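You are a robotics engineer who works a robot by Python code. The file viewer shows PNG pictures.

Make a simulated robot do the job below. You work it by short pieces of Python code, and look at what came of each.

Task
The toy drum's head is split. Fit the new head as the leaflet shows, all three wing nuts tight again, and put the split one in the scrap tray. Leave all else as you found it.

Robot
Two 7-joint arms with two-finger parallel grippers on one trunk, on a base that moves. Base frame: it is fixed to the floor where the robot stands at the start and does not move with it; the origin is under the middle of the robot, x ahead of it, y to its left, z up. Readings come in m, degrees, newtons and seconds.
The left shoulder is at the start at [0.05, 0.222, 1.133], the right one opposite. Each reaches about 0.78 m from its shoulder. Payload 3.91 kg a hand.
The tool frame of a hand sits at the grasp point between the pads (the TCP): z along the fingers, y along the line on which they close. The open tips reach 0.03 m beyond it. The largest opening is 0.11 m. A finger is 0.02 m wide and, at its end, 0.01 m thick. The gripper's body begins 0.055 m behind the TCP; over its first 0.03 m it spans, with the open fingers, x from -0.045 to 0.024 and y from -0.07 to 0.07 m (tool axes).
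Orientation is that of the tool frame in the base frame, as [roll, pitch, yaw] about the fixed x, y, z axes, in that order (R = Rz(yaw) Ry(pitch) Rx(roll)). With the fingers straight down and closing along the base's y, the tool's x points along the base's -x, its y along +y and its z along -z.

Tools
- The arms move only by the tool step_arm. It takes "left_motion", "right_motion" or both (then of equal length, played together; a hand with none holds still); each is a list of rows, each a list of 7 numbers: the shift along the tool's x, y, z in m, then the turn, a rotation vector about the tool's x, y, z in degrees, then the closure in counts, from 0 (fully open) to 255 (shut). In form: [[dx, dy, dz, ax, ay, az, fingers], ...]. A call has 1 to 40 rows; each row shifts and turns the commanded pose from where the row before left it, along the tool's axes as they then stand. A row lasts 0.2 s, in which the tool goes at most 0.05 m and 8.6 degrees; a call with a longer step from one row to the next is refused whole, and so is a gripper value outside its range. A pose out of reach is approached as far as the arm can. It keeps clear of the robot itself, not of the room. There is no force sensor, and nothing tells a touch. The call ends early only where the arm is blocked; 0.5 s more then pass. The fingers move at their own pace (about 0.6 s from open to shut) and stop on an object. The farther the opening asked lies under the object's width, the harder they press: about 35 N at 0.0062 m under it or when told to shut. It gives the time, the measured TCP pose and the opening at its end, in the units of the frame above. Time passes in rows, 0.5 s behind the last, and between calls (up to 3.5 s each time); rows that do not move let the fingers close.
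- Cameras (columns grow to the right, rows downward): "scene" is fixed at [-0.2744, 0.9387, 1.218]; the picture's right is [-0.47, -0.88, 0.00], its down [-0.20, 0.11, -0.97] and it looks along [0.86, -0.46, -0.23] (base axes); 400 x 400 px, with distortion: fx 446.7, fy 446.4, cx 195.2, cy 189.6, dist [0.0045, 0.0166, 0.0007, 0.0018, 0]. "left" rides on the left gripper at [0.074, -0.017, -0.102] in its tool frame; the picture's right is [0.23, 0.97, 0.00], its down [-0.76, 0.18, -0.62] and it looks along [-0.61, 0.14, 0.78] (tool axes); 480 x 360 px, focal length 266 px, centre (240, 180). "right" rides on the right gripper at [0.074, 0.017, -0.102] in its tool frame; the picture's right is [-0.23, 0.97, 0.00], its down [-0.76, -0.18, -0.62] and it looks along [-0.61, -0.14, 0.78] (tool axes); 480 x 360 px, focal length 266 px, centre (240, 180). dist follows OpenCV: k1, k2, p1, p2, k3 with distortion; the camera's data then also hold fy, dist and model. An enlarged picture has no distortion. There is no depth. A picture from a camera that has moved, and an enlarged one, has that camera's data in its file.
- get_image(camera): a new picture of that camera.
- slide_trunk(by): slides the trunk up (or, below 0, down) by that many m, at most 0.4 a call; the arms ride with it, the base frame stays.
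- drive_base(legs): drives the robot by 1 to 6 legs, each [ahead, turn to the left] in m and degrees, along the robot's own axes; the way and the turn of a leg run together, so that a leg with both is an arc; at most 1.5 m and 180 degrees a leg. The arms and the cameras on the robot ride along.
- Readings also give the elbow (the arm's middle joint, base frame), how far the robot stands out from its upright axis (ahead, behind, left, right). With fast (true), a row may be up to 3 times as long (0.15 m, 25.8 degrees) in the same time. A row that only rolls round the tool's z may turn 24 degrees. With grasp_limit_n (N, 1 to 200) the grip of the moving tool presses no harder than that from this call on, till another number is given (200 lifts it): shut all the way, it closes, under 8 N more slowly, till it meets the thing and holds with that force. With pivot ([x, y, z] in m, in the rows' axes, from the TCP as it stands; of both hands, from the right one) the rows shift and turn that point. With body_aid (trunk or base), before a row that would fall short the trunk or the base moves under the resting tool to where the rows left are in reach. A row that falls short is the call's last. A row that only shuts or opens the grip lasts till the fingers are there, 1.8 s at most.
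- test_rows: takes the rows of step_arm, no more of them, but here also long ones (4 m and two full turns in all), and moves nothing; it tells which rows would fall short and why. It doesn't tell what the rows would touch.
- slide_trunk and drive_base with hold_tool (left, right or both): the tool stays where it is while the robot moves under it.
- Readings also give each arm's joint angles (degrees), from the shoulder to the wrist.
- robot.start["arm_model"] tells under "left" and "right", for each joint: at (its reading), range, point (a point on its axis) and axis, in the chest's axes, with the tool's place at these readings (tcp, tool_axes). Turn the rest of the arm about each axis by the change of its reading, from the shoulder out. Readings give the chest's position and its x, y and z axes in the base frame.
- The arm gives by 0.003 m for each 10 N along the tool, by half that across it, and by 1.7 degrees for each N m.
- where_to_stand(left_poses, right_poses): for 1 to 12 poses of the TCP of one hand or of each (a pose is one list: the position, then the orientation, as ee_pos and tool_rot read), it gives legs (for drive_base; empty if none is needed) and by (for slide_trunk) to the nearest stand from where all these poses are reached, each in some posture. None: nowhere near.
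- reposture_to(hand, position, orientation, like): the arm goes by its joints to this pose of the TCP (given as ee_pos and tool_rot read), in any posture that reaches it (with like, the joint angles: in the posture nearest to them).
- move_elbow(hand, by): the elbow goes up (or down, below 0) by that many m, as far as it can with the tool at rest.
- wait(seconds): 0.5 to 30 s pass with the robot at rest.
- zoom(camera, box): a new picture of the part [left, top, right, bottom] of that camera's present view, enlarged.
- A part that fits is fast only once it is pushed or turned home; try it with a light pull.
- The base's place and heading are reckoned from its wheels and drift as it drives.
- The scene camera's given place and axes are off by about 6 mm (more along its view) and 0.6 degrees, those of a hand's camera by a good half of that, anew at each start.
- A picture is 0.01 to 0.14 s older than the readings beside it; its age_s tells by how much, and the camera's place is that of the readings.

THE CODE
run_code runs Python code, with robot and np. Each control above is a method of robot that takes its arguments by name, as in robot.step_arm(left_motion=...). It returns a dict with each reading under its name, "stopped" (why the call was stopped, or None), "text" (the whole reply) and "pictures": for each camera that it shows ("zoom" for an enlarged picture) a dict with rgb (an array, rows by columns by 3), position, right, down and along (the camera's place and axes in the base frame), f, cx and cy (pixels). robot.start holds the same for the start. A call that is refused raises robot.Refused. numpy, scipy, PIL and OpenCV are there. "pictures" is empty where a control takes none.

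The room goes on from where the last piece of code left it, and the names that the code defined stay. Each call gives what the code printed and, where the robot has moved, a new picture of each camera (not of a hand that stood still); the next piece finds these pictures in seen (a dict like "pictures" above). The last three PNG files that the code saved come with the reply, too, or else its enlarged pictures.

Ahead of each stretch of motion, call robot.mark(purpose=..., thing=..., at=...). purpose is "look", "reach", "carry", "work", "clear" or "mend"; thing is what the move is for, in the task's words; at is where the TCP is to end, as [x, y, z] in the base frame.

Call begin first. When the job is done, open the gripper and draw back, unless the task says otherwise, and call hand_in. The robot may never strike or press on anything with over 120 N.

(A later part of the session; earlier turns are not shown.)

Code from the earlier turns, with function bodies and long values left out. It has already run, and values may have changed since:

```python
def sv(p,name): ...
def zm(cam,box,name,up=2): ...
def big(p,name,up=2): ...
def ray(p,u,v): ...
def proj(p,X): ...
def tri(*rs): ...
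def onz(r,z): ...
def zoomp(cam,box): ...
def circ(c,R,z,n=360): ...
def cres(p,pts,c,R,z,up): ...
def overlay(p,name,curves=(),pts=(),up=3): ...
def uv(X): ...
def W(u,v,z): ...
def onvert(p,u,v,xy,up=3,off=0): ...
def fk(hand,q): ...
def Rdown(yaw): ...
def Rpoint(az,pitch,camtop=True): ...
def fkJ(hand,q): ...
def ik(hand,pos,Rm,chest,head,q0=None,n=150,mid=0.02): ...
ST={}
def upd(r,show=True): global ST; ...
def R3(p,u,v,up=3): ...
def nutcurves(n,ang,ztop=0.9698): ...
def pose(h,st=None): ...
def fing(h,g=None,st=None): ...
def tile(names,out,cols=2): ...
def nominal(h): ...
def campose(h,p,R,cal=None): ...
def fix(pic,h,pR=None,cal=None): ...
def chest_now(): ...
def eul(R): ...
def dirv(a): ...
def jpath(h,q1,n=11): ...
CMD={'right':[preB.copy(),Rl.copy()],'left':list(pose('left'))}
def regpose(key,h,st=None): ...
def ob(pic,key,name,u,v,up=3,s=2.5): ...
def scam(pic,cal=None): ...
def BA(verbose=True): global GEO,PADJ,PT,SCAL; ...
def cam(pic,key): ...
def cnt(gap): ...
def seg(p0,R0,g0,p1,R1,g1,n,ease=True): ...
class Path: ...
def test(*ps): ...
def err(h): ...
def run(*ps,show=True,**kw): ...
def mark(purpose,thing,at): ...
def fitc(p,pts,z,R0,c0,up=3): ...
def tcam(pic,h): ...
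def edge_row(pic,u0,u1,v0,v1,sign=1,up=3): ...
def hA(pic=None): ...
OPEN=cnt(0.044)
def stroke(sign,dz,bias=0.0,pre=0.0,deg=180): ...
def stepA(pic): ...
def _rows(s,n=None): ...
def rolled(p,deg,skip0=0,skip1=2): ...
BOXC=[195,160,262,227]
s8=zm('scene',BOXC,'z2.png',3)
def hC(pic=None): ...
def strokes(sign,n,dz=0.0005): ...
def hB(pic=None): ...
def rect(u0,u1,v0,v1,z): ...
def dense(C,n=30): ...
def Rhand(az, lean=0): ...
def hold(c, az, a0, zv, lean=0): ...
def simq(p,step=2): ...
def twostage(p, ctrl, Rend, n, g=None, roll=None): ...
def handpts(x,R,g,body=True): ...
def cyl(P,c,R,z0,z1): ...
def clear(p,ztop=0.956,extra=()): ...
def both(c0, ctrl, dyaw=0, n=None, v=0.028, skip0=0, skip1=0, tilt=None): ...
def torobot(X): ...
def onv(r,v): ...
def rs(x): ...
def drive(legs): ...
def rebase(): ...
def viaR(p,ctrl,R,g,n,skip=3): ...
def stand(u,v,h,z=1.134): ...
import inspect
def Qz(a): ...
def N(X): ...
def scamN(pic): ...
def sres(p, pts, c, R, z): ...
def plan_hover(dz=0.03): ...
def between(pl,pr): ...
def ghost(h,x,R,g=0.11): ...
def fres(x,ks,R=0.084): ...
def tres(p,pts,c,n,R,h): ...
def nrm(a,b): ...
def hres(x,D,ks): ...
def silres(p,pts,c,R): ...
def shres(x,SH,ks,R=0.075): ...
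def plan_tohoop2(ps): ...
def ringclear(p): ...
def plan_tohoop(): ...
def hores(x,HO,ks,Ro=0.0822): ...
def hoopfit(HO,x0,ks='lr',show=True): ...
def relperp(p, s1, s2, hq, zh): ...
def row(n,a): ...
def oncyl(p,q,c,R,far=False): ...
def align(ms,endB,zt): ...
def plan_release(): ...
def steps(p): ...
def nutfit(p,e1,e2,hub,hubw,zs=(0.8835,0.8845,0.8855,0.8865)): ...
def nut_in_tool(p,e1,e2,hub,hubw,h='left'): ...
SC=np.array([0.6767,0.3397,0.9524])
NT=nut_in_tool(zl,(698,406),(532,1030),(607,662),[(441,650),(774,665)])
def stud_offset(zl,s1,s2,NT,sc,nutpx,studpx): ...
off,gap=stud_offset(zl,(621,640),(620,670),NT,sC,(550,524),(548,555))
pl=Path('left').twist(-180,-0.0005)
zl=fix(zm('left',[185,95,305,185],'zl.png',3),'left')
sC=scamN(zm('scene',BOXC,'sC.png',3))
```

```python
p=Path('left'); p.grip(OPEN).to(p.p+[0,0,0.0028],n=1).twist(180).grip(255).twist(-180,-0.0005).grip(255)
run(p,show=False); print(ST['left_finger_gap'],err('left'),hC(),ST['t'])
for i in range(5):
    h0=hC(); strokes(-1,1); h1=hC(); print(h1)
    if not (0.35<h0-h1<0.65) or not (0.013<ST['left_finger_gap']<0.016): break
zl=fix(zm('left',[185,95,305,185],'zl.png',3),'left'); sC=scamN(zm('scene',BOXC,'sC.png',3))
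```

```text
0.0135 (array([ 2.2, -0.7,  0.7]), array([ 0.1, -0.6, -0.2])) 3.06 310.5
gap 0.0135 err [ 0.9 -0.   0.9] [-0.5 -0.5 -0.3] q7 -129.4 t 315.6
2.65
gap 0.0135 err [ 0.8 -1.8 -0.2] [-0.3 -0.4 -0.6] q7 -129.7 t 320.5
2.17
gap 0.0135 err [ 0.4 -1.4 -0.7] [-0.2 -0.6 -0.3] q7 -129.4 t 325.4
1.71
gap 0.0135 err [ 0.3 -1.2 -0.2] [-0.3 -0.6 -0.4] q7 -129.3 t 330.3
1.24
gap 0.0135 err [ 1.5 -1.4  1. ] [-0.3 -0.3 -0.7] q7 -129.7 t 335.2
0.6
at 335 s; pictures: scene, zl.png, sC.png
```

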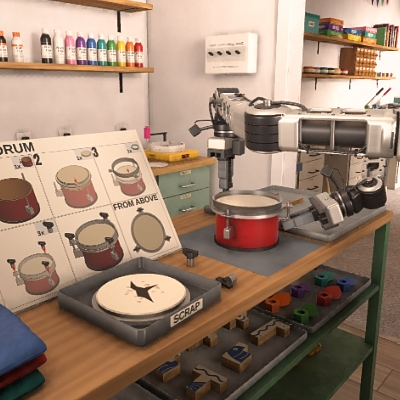

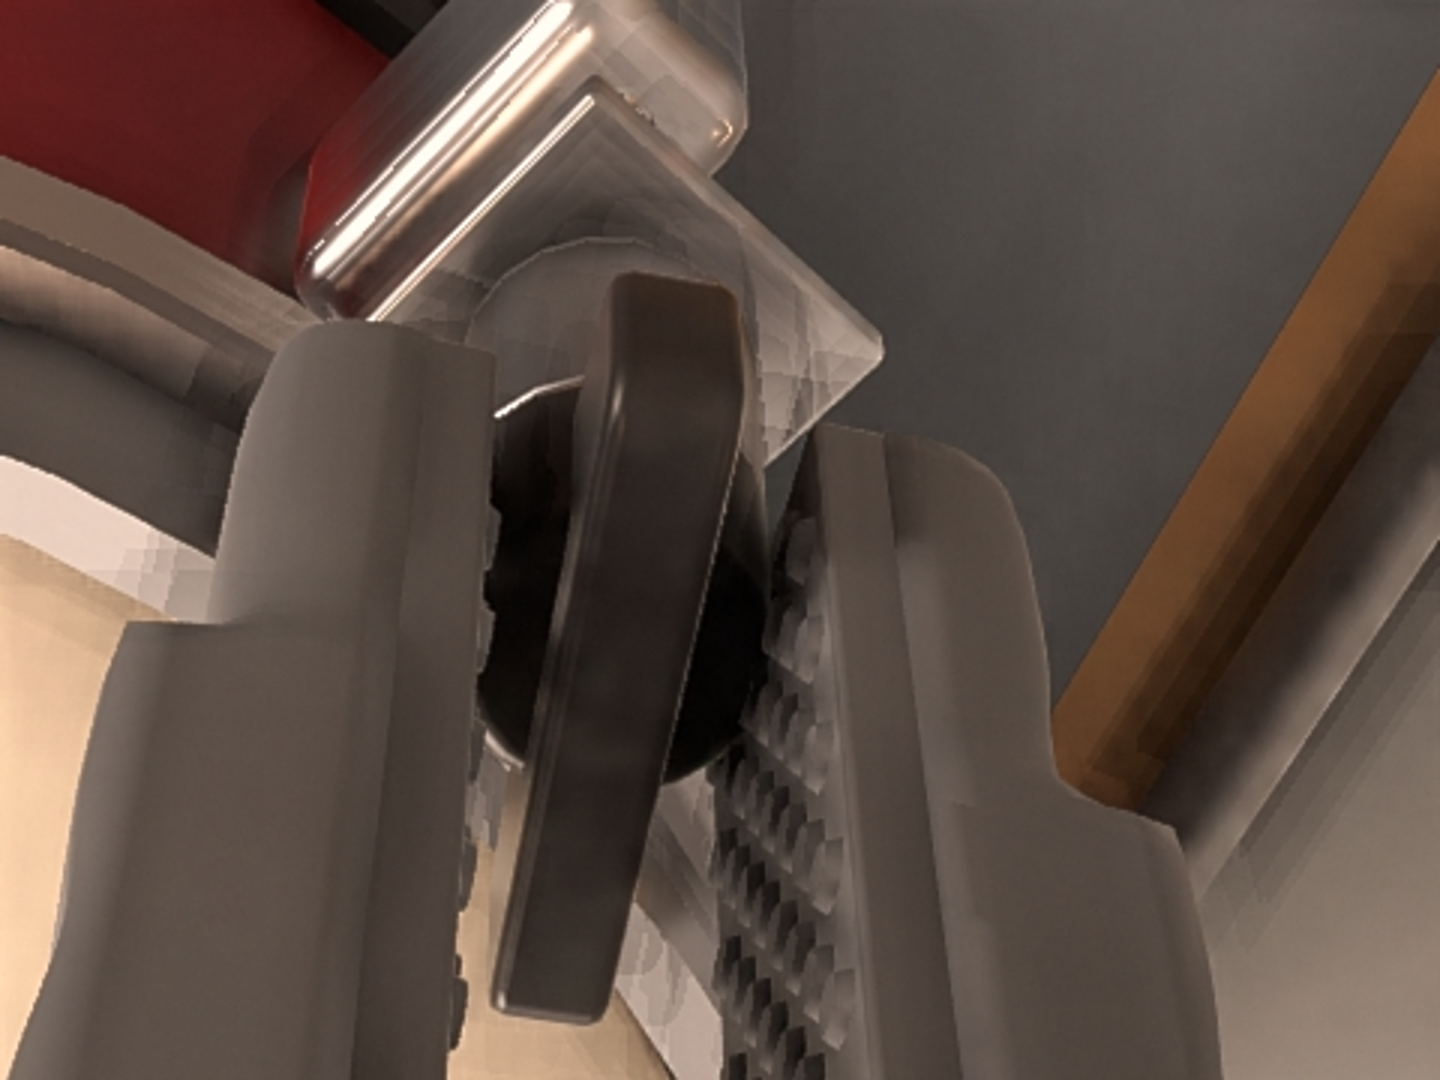

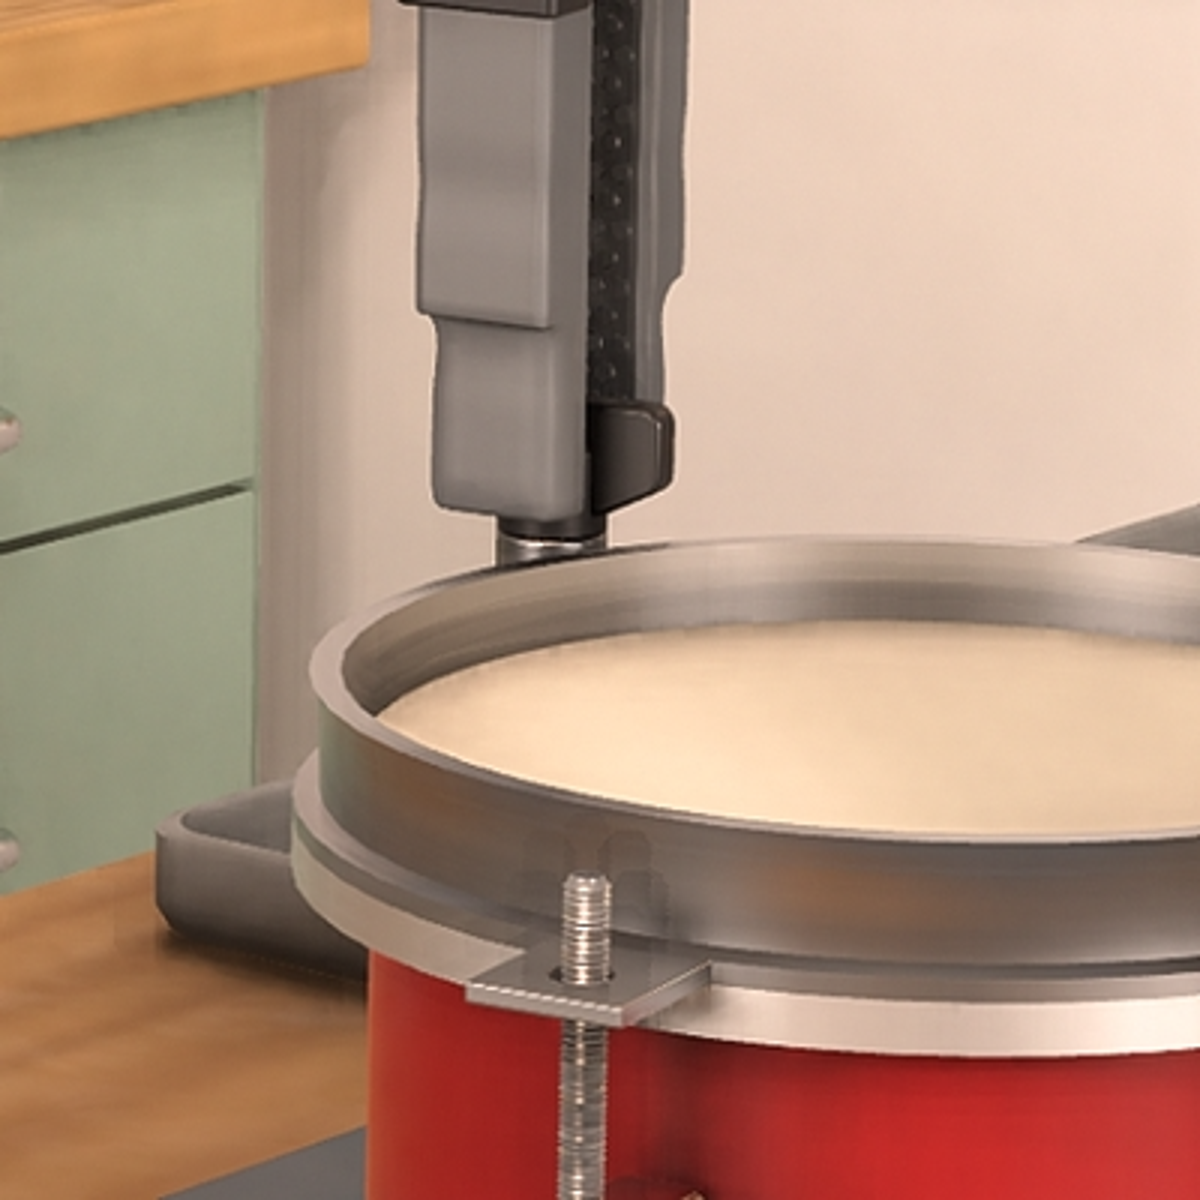

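```python
def wing_angle(p,zt,show=False):
    # direction of the wing's long edges in the tool frame, from the dark wing against its surroundings
    x,R=p['tool']; im=p['rgb'].astype(float).mean(2); best=None
    from scipy.ndimage import map_coordinates
    out=[]
    for a in np.arange(-40,40.1,0.5):
        e=np.array([np.cos(np.radians(a)),np.sin(np.radians(a)),0]); nn=np.array([-e[1],e[0],0]); sc=-1
        for dy in np.arange(-0.001,0.00101,0.00025):
            s=np.linspace(-0.016,-0.009,12); tot=0
            for side in (1,-1):
                P=lambda w: proj(p,x+(np.array([0,dy,zt])+s[:,None]*e+side*w*nn)@R.T)
                f=lambda q: map_coordinates(im,[q[:,1]-0.5,q[:,0]-0.5],order=1).mean()
                tot+=abs(f(P(0.0034))-f(P(0.0024)))
            sc=max(sc,tot)
        out.append((sc,a))
    return max(out)[1]
p=Path('left').grip(OPEN).twist(180).grip(255).twist(-157.5,-0.00045).twist(-22.5,-0.00005,step=7.5).grip(255)
run(p)
zl=fix(zm('left',[185,95,305,185],'zl.png',3),'left'); sC=scamN(zm('scene',BOXC,'sC.png',3)); print(hC())
```

```text
t 340.4 trunk 1.1395
  left [0.6763, 0.3366, 0.9916] [179.5, 0.0, 30.0] gap 0.0136 err [-0.8 -1.6  0.4] [-0.4 -0.3 -0. ] q [89.1, 24.8, -79.5, 61.3, 84.8, -98.1, -128.9]
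  right [0.5242, 0.2409, 0.9024] [179.6, -68.0, 60.0] gap 0.0159 err [ 3.1 -0.8 -0.8] [-0.1 -0.1 -0.3] q [88.1, 5.9, -123.3, 113.1, -6.6, -60.6, -67.5]
0.28
at 340 s; pictures: scene, zl.png, sC.png
```

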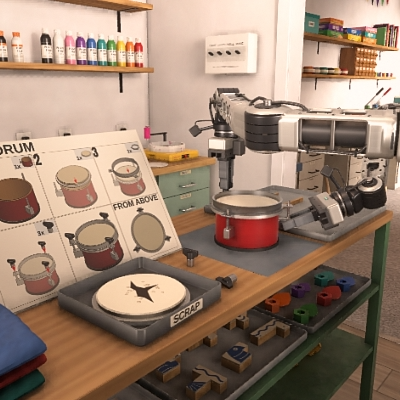

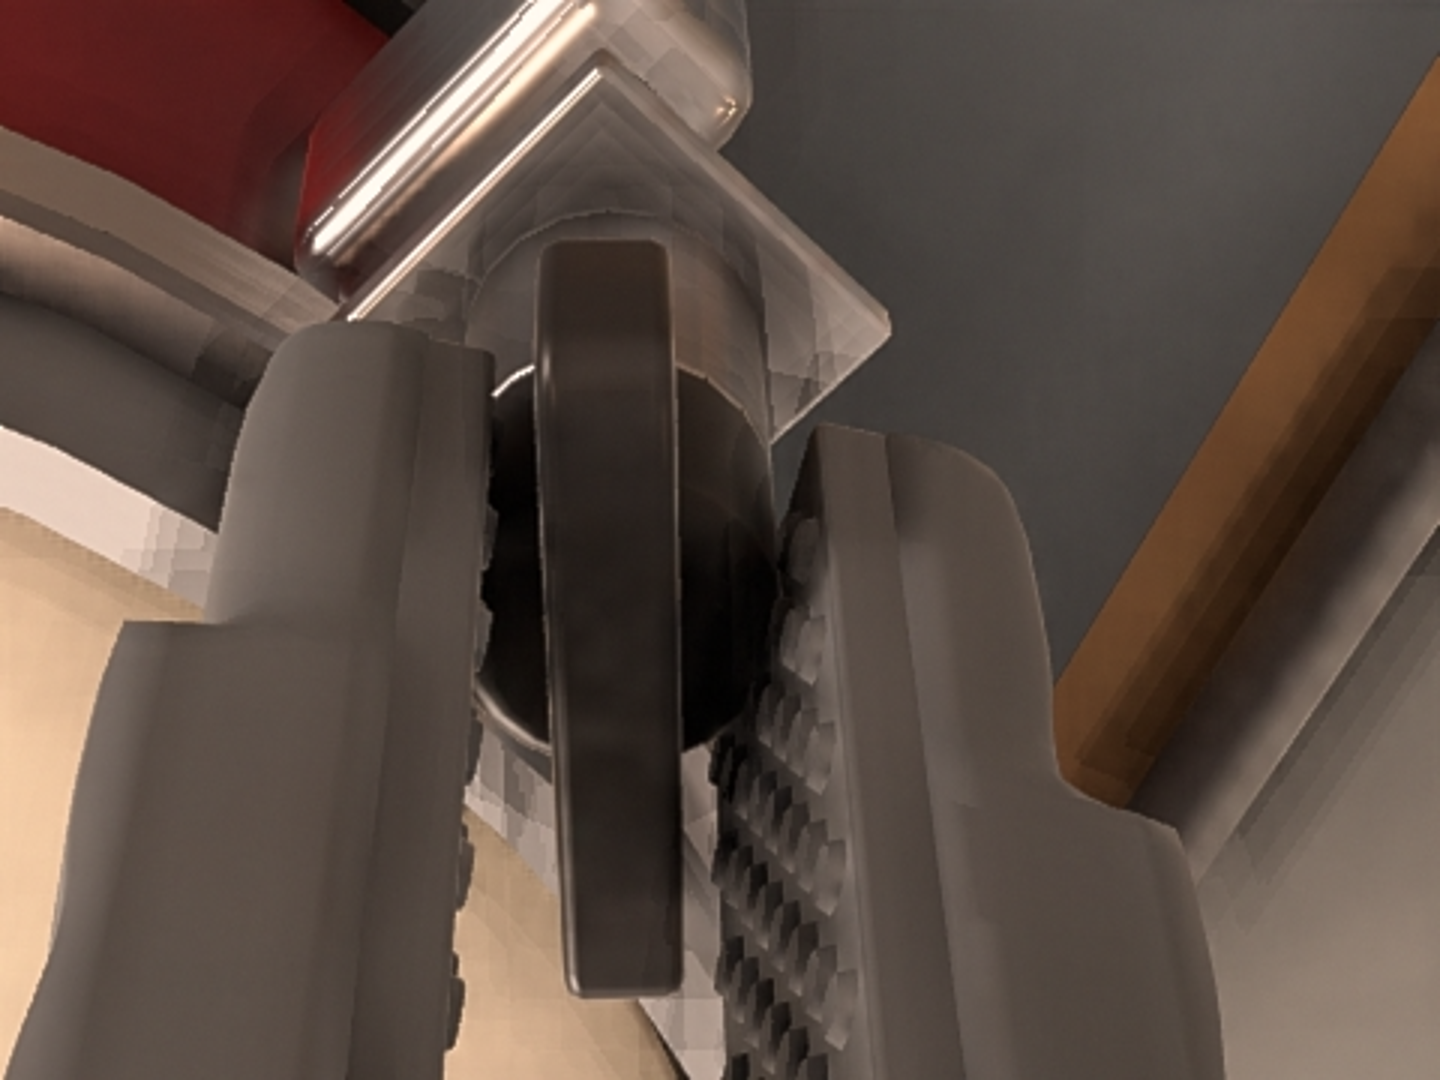

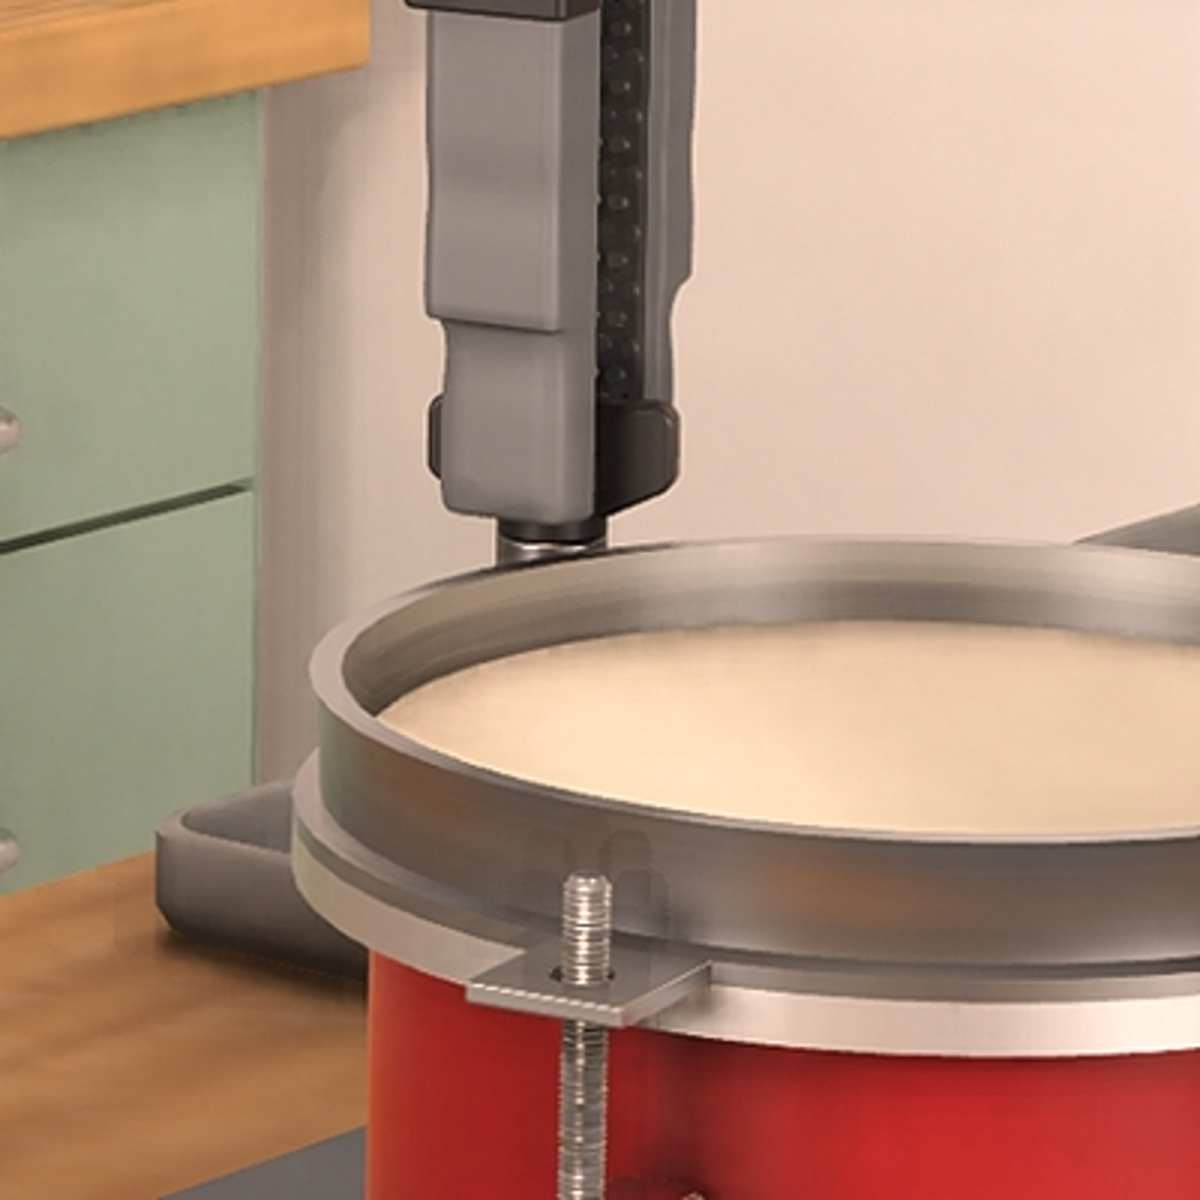

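```python
def wing(p,e1,e2,z):
    a=onz(R3(p,*e1),z); b=onz(R3(p,*e2),z); w=np.degrees(np.arctan2(*(a-b)[1::-1])); x,R=p['tool']; y=np.degrees(np.arctan2(R[1,0],R[0,0])); print('wing world',round(w,1),'hand',round(y,1),'lag',round((w-y+90)%180-90,1),'len',np.linalg.norm(a-b).round(4)); return w
wing(zl,(608,335),(624,990),0.9752)
p=Path('left').twist(-24,0,step=6).grip(255); run(p)
zl=fix(zm('left',[185,95,305,185],'zl.png',3),'left'); sC=scamN(zm('scene',BOXC,'sC.png',3)); print(hC())
```

```text
wing world 44.2 hand 30.0 lag 14.2 len 0.0343
t 341.6 trunk 1.1396
  left [0.6766, 0.3369, 0.9916] [179.6, -0.2, 6.3] gap 0.0137 err [-0.5 -1.3  0.4] [-0.4 -0.2  0.3] q [89.0, 24.6, -79.1, 61.2, 84.4, -98.3, -152.7]
  right [0.5242, 0.2409, 0.9024] [179.6, -68.0, 60.0] gap 0.0159 err [ 3.1 -0.8 -0.8] [-0.1 -0.1 -0.3] q [88.1, 5.9, -123.3, 113.1, -6.6, -60.6, -67.5]
0.18
at 342 s; pictures: scene, left, zl.png, sC.png
```

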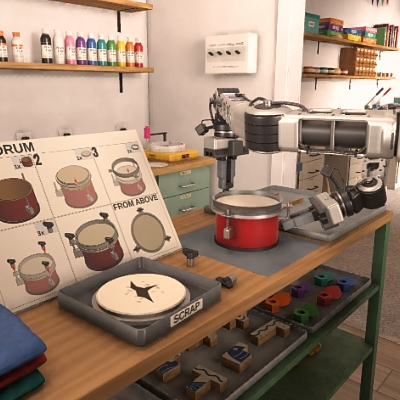

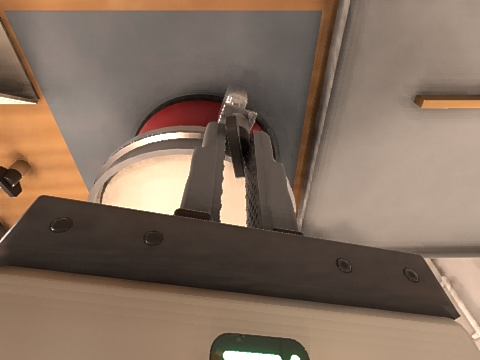

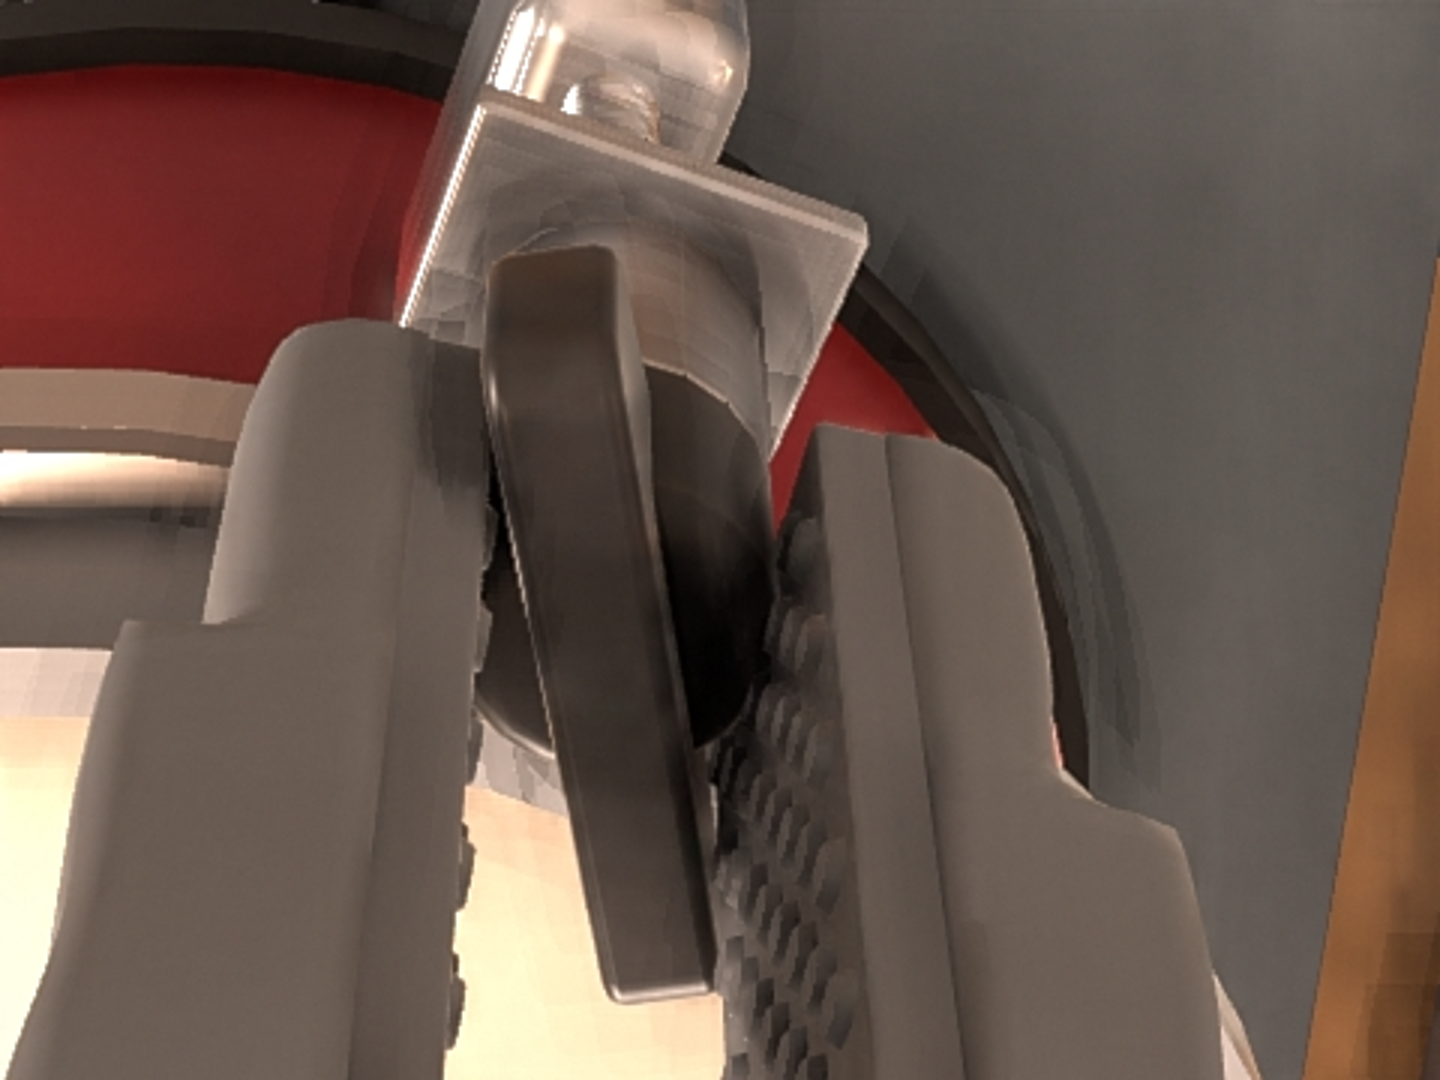

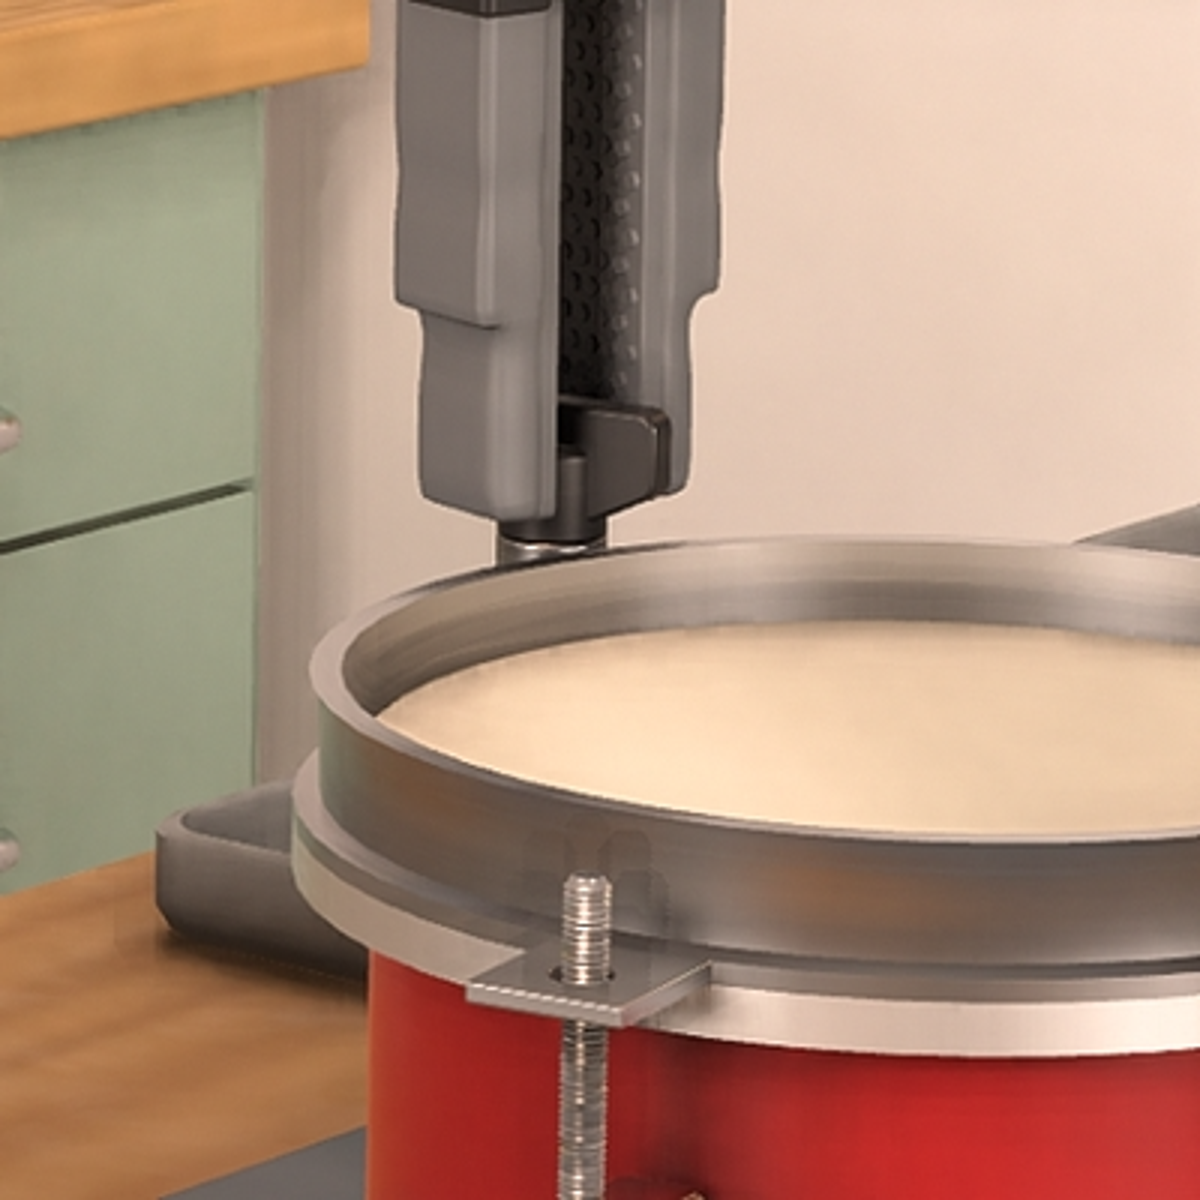

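```python
wing(zl,(554,345),(660,992),0.975)
p=Path('left').twist(-12,0,step=4).grip(255); run(p)
zl=fix(zm('left',[185,95,305,185],'zl.png',3),'left'); sC=scamN(zm('scene',BOXC,'sC.png',3)); print(hC())
```

```text
wing world 27.2 hand 6.3 lag 20.9 len 0.0342
t 342.6 trunk 1.1396
  left [0.677, 0.3348, 0.992] [179.5, -0.2, -3.7] gap 0.0168 err [-0.1 -3.4  0.8] [-0.5 -0.2  2.3] q [88.9, 24.4, -78.9, 60.9, 84.2, -98.4, -162.8]
  right [0.5212, 0.2409, 0.9025] [179.6, -68.2, 59.6] gap 0.0159 err [ 0.1 -0.8 -0.7] [ 0.1 -0.2 -0.7] q [88.0, 5.6, -123.2, 113.1, -6.4, -61.2, -67.5]
0.28
at 343 s; pictures: scene, left, zl.png, sC.png
```

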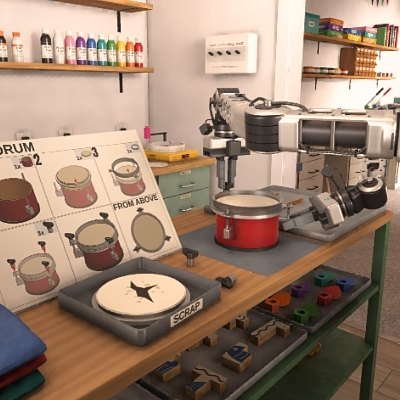

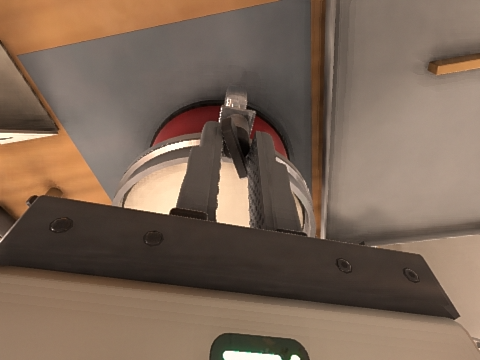

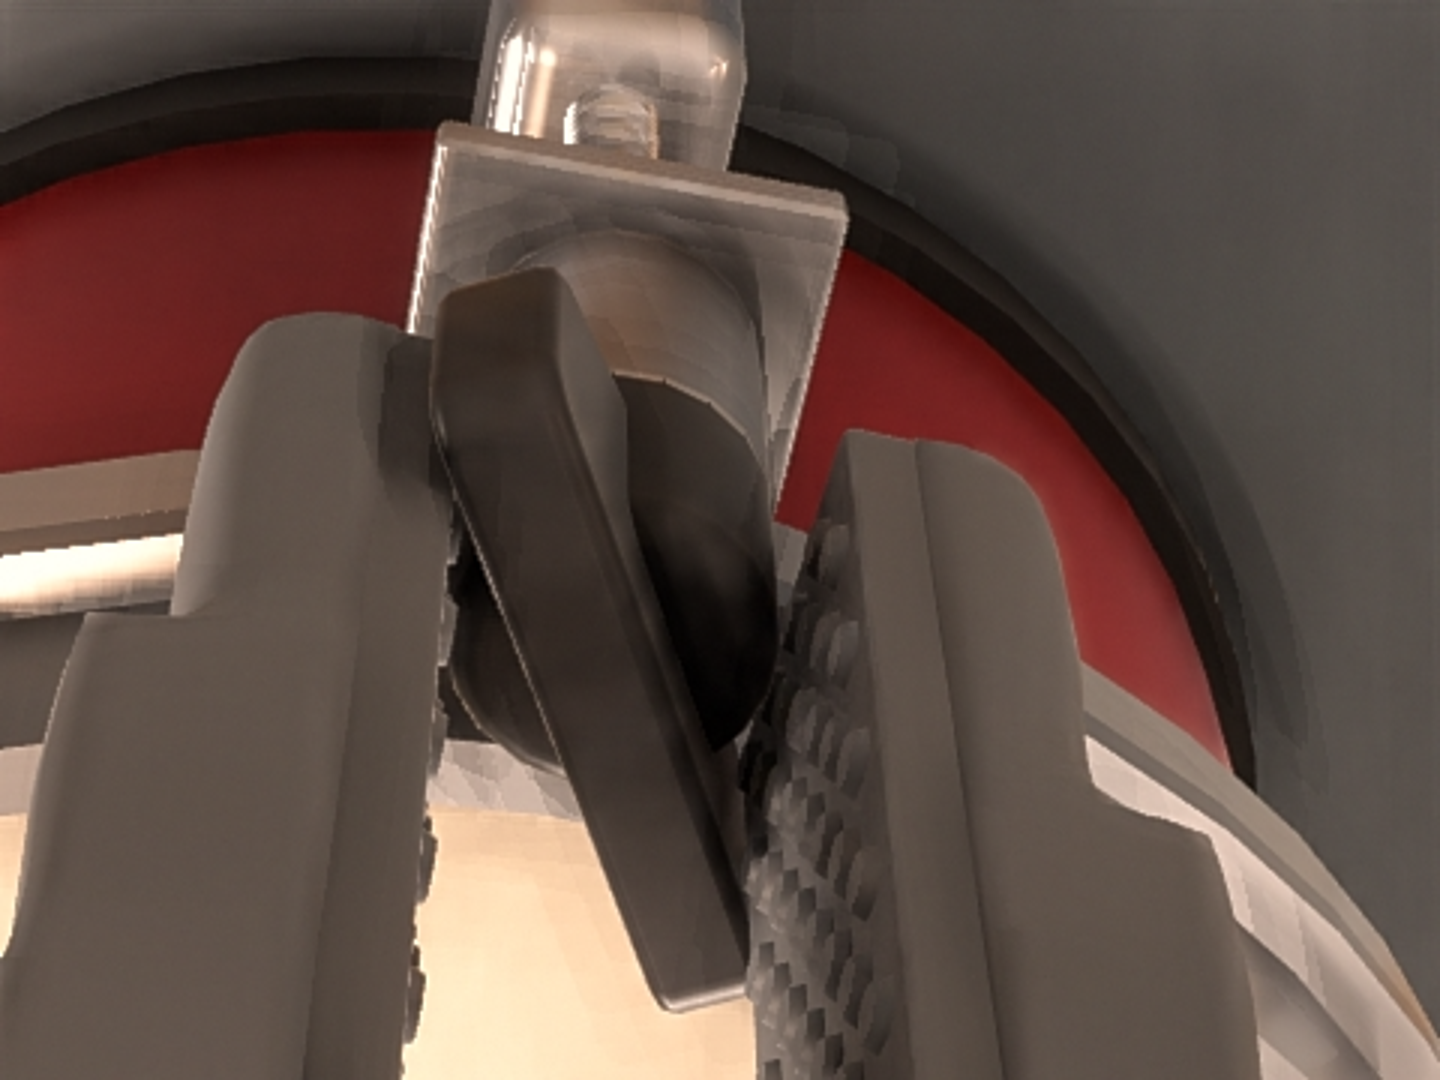

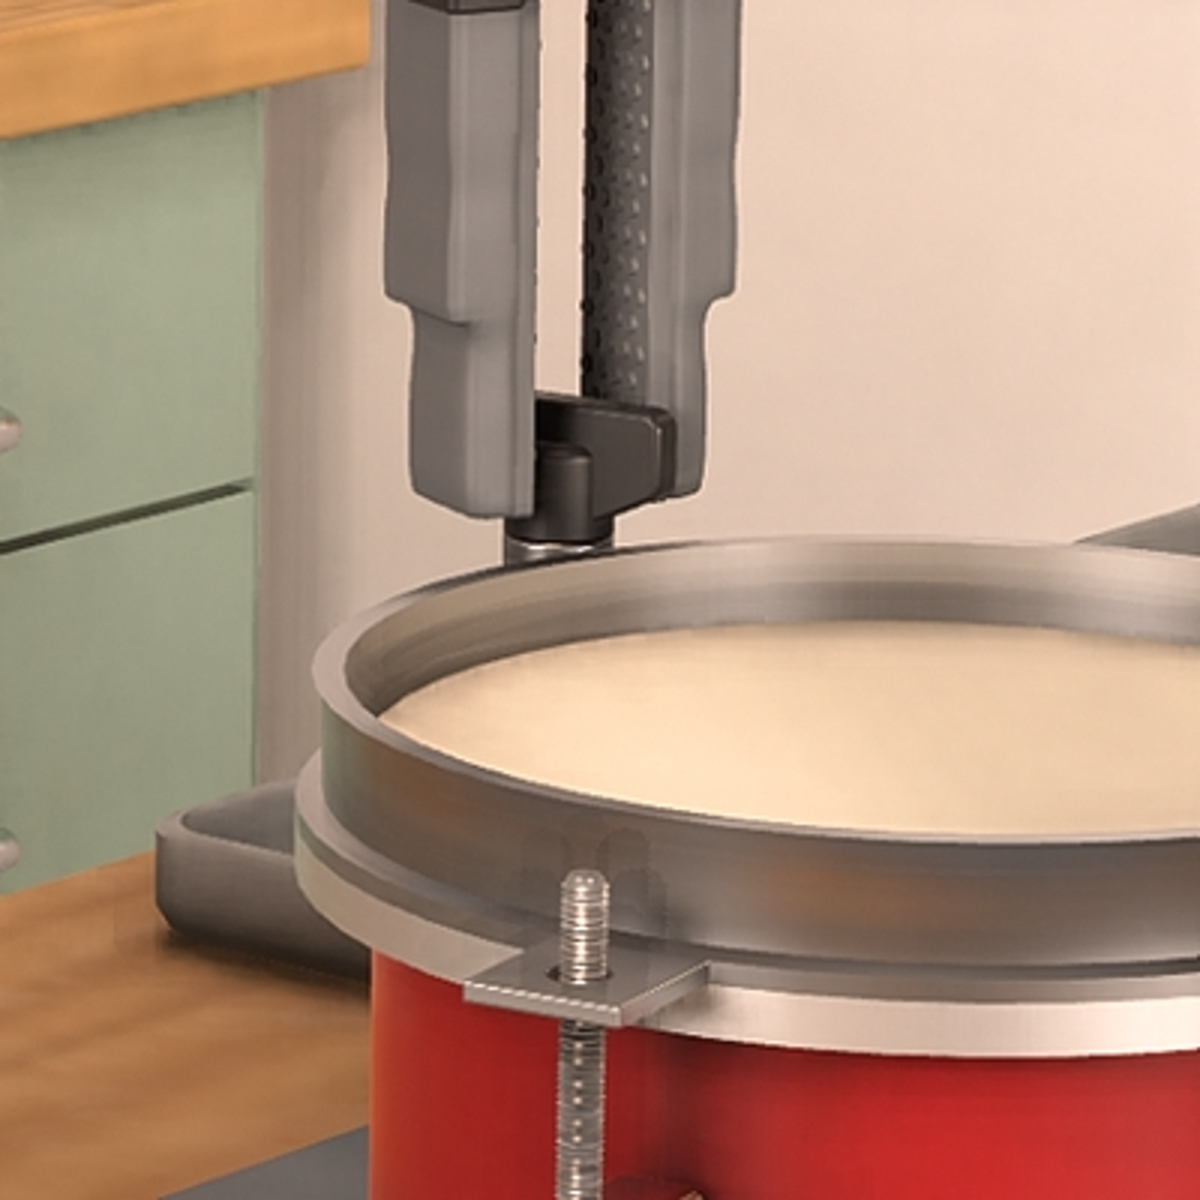

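```python
wing(zl,(497,375),(712,1000),0.975)
def leave_nut(hov,yaw_end,g_end,n,ztop=1.035,Rend=None):
    p=Path('left'); y0=np.degrees(np.arctan2(p.R[1,0],p.R[0,0])); p.grip(OPEN); p.to(p.p+[0,0,0.012],n=1)
    x0=p.p.copy(); R0=p.R; k=len(p.pts)
    p.via([np.r_[x0[:2],ztop+0.01],np.r_[0.6*x0[:2]+0.4*hov[:2],ztop+0.01],np.r_[hov[:2],ztop+0.02],hov+[0,0,0.04],hov],n=n)
    d=(yaw_end-y0)%360
    for i in range(n):
        s=np.clip((i+1)/(n-2),0,1); p.pts[k+i]=(p.pts[k+i][0],Rdown(y0+d*s),OPEN+(g_end-OPEN)*np.clip((i-6)/8,0,1))
    p.R=Rdown(yaw_end); p.g=g_end; return p
hov=np.array([0.5055,0.5298,0.9245]); pl=leave_nut(hov,210.5,cnt(0.032),28)
print(max(s[1] for s in steps(pl)),clear(pl),[round(q[0][2]-0.03,3) for q in pl.pts[:8]])
def leaf_clear(p):
    out=[]
    for x,R,g in p.pts:
        P=handpts(x,R,g); Q=np.array([uv(q) for q in P]); m=Q[:,1]>0.13
        out.append(int(1000*((0.072+(P[m,2]-0.85)*0.596-Q[m,0])*0.859).min()) if m.any() else 999)
    return out
print(leaf_clear(pl)); r=test(pl); assert 'every row' in r['text']
mark('reach','wing nut',np.r_[hov[:2],0.901]); run(pl)
zl=fix(zm('left',[155,30,335,165],'zl.png',3),'left'); sC=scamN(zm('scene',BOXC,'sC.png',3)); print(hC())
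```

```text
wing world 25.5 hand -3.7 lag 29.2 len 0.0345
8.3 [6, 17, 24, 30, 35, 40, 43, 46, 48, 50, 51, 51, 51, 50, 48, 47, 48, 48, 48, 49, 51, 52, 54, 58, 62, 62, 58, 50, 44, 40] [np.float64(0.961), np.float64(0.973), np.float64(0.98), np.float64(0.986), np.float64(0.992), np.float64(0.996), np.float64(1.0), np.float64(1.003)]
[999, 999, 999, 999, 999, 999, 999, 999, 999, 999, 118, 135, 98, 112, 127, 90, 90, 90, 86, 87, 88, 89, 91, 93, 92, 91, 88, 81, 77, 74]
30 rows: every row is in reach
t 349.2 trunk 1.1411
  left [0.507, 0.5268, 0.9214] [-179.7, 0.0, -149.5] gap 0.0319 err [ 1.5 -3.  -3.1] [-0.3 -0.2 -0. ] q [78.6, 67.5, -80.0, 88.8, 86.0, -89.3, 36.3]
  right [0.5231, 0.2407, 0.9035] [179.7, -68.2, 60.2] gap 0.0159 err [ 2.  -1.   0.3] [ 0.1 -0.2  0. ] q [88.3, 6.1, -123.2, 113.3, -6.6, -60.5, -67.6]
0.12
at 349 s; pictures: scene, left, zl.png, sC.png
```

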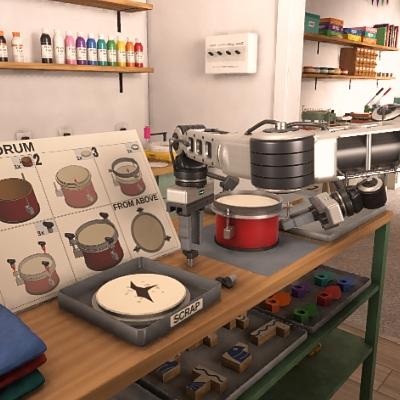

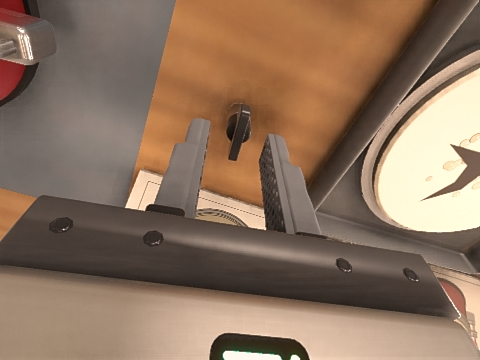

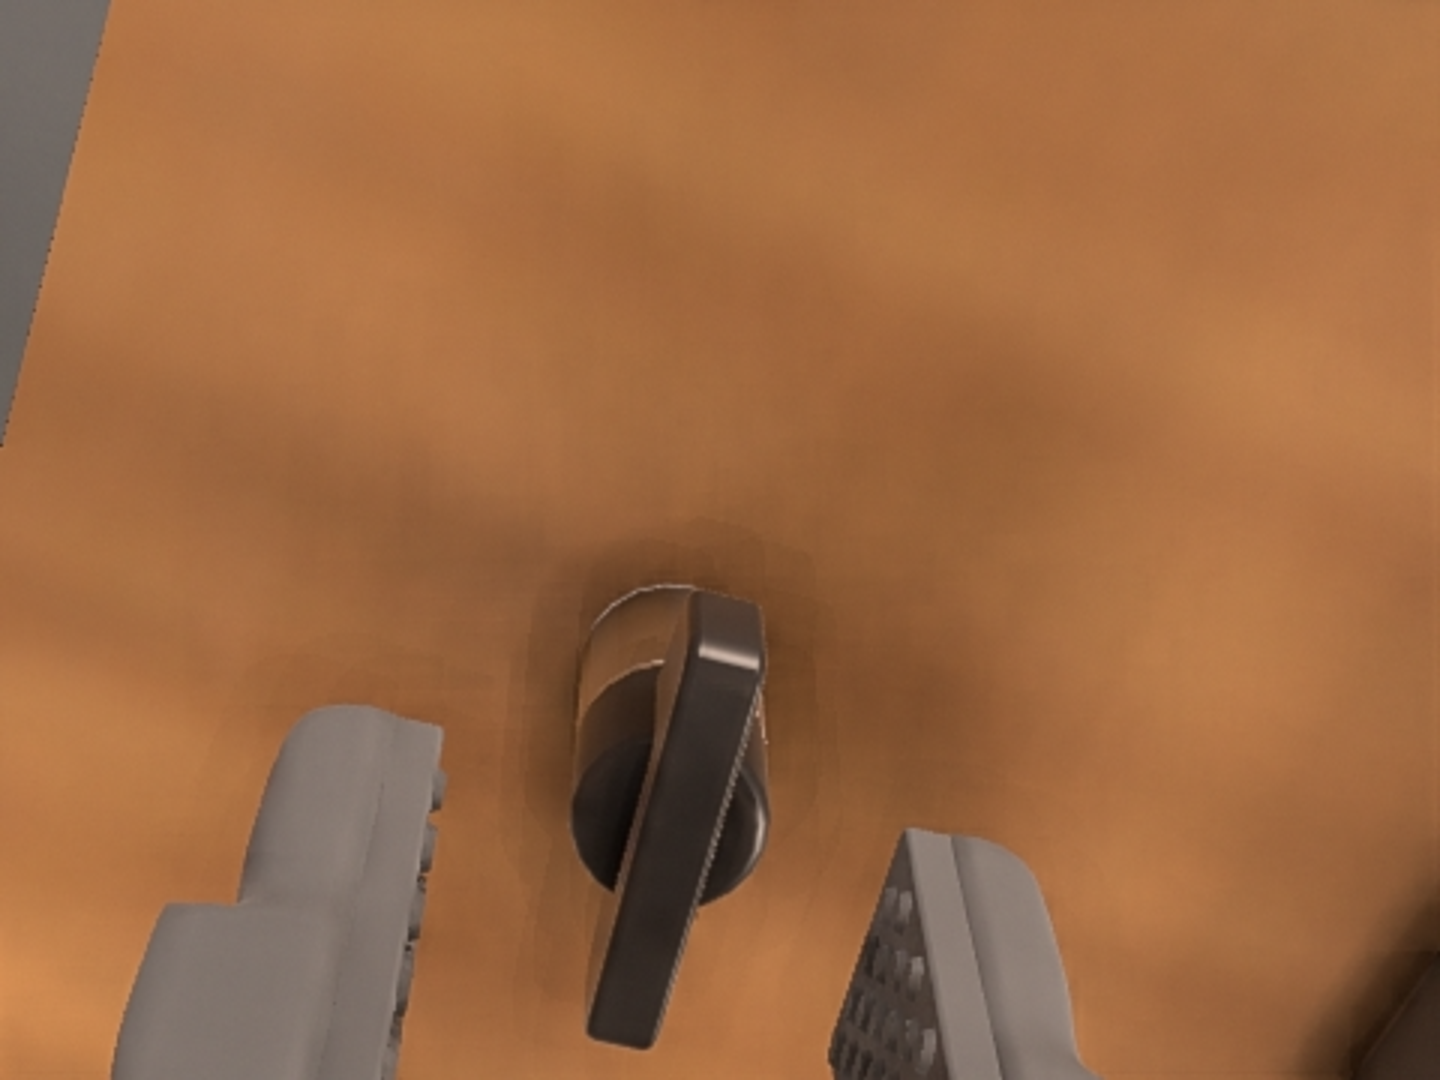

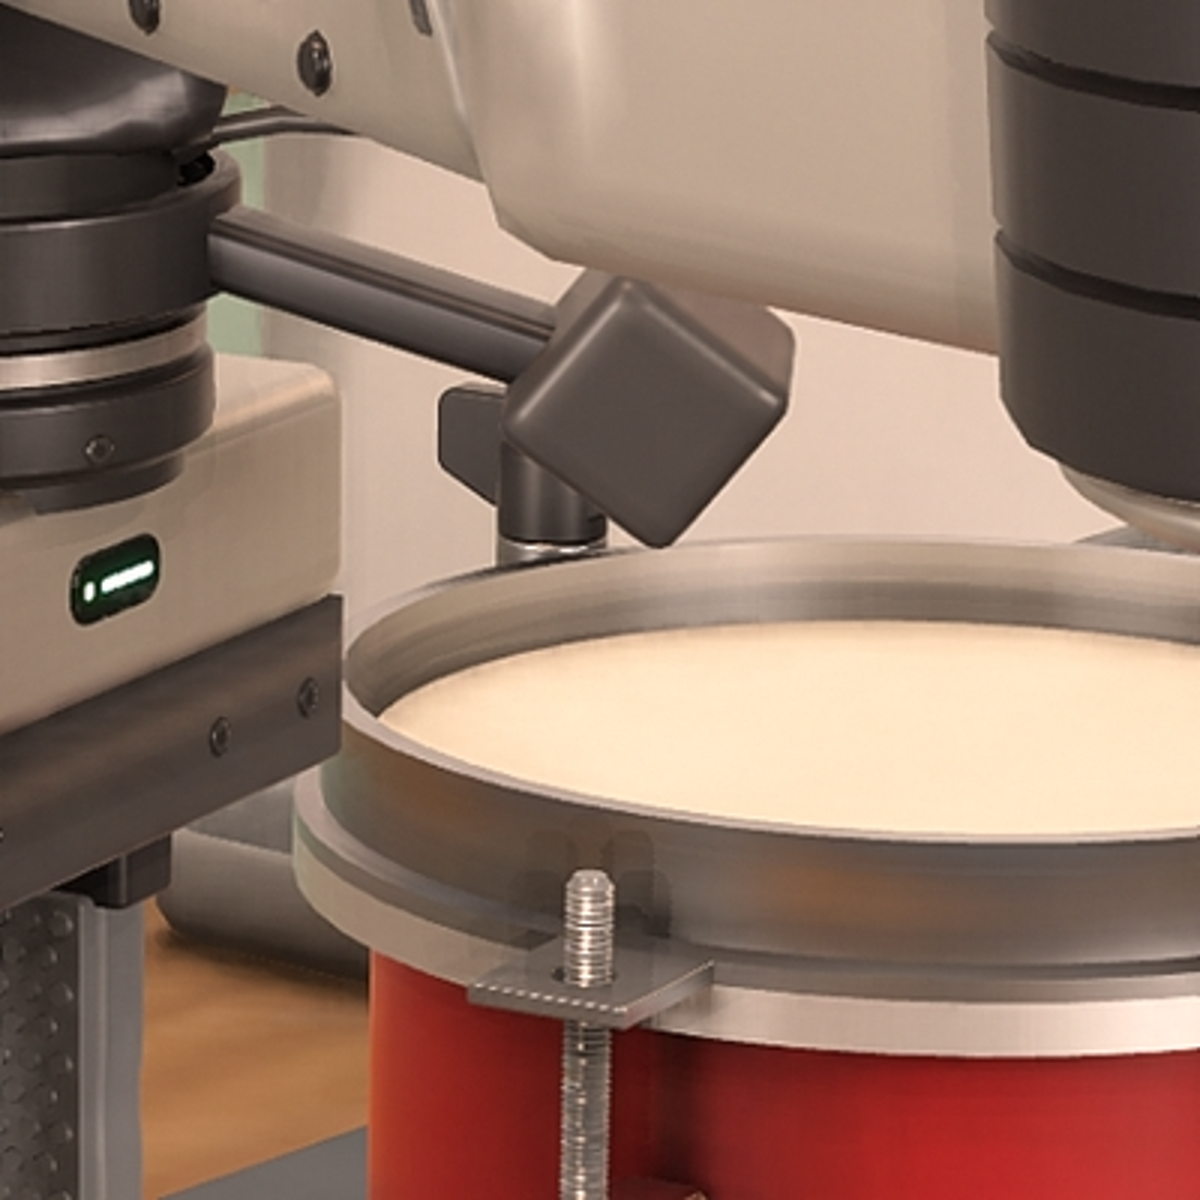

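```python
t=nut_in_tool(zl,(729,657),(620,1043),(670,818),[(571,808),(769,822)])
x0,R0=CMD['left']; tg=x0+R0@[t[0],t[1]+0.0003,t[2]-0.0158]
pl=Path('left').via([tg+[0,0,0.012],tg],n=3); run(pl)
zl=fix(zm('left',[185,95,305,185],'zl.png',3),'left')
```

```text
top in tool [-0.8  2.  37.3] hub [-0.7  1.8 44.1] angle 0.7 len 0.0339
t 350.2 trunk 1.1312
  left [0.5055, 0.5304, 0.9023] [-179.7, 0.0, -149.6] gap 0.0319 err [ 0.4 -1.8 -0.7] [-0.3 -0.2 -0.1] q [78.4, 67.6, -81.9, 88.2, 86.0, -87.1, 35.6]
  right [0.5231, 0.2407, 0.9035] [179.7, -68.0, 60.0] gap 0.0159 err [ 2.  -1.   0.3] [-0.1 -0.1 -0.2] q [89.6, 6.3, -122.5, 114.3, -5.1, -60.6, -68.0]
at 350 s; pictures: scene, left, zl.png
```

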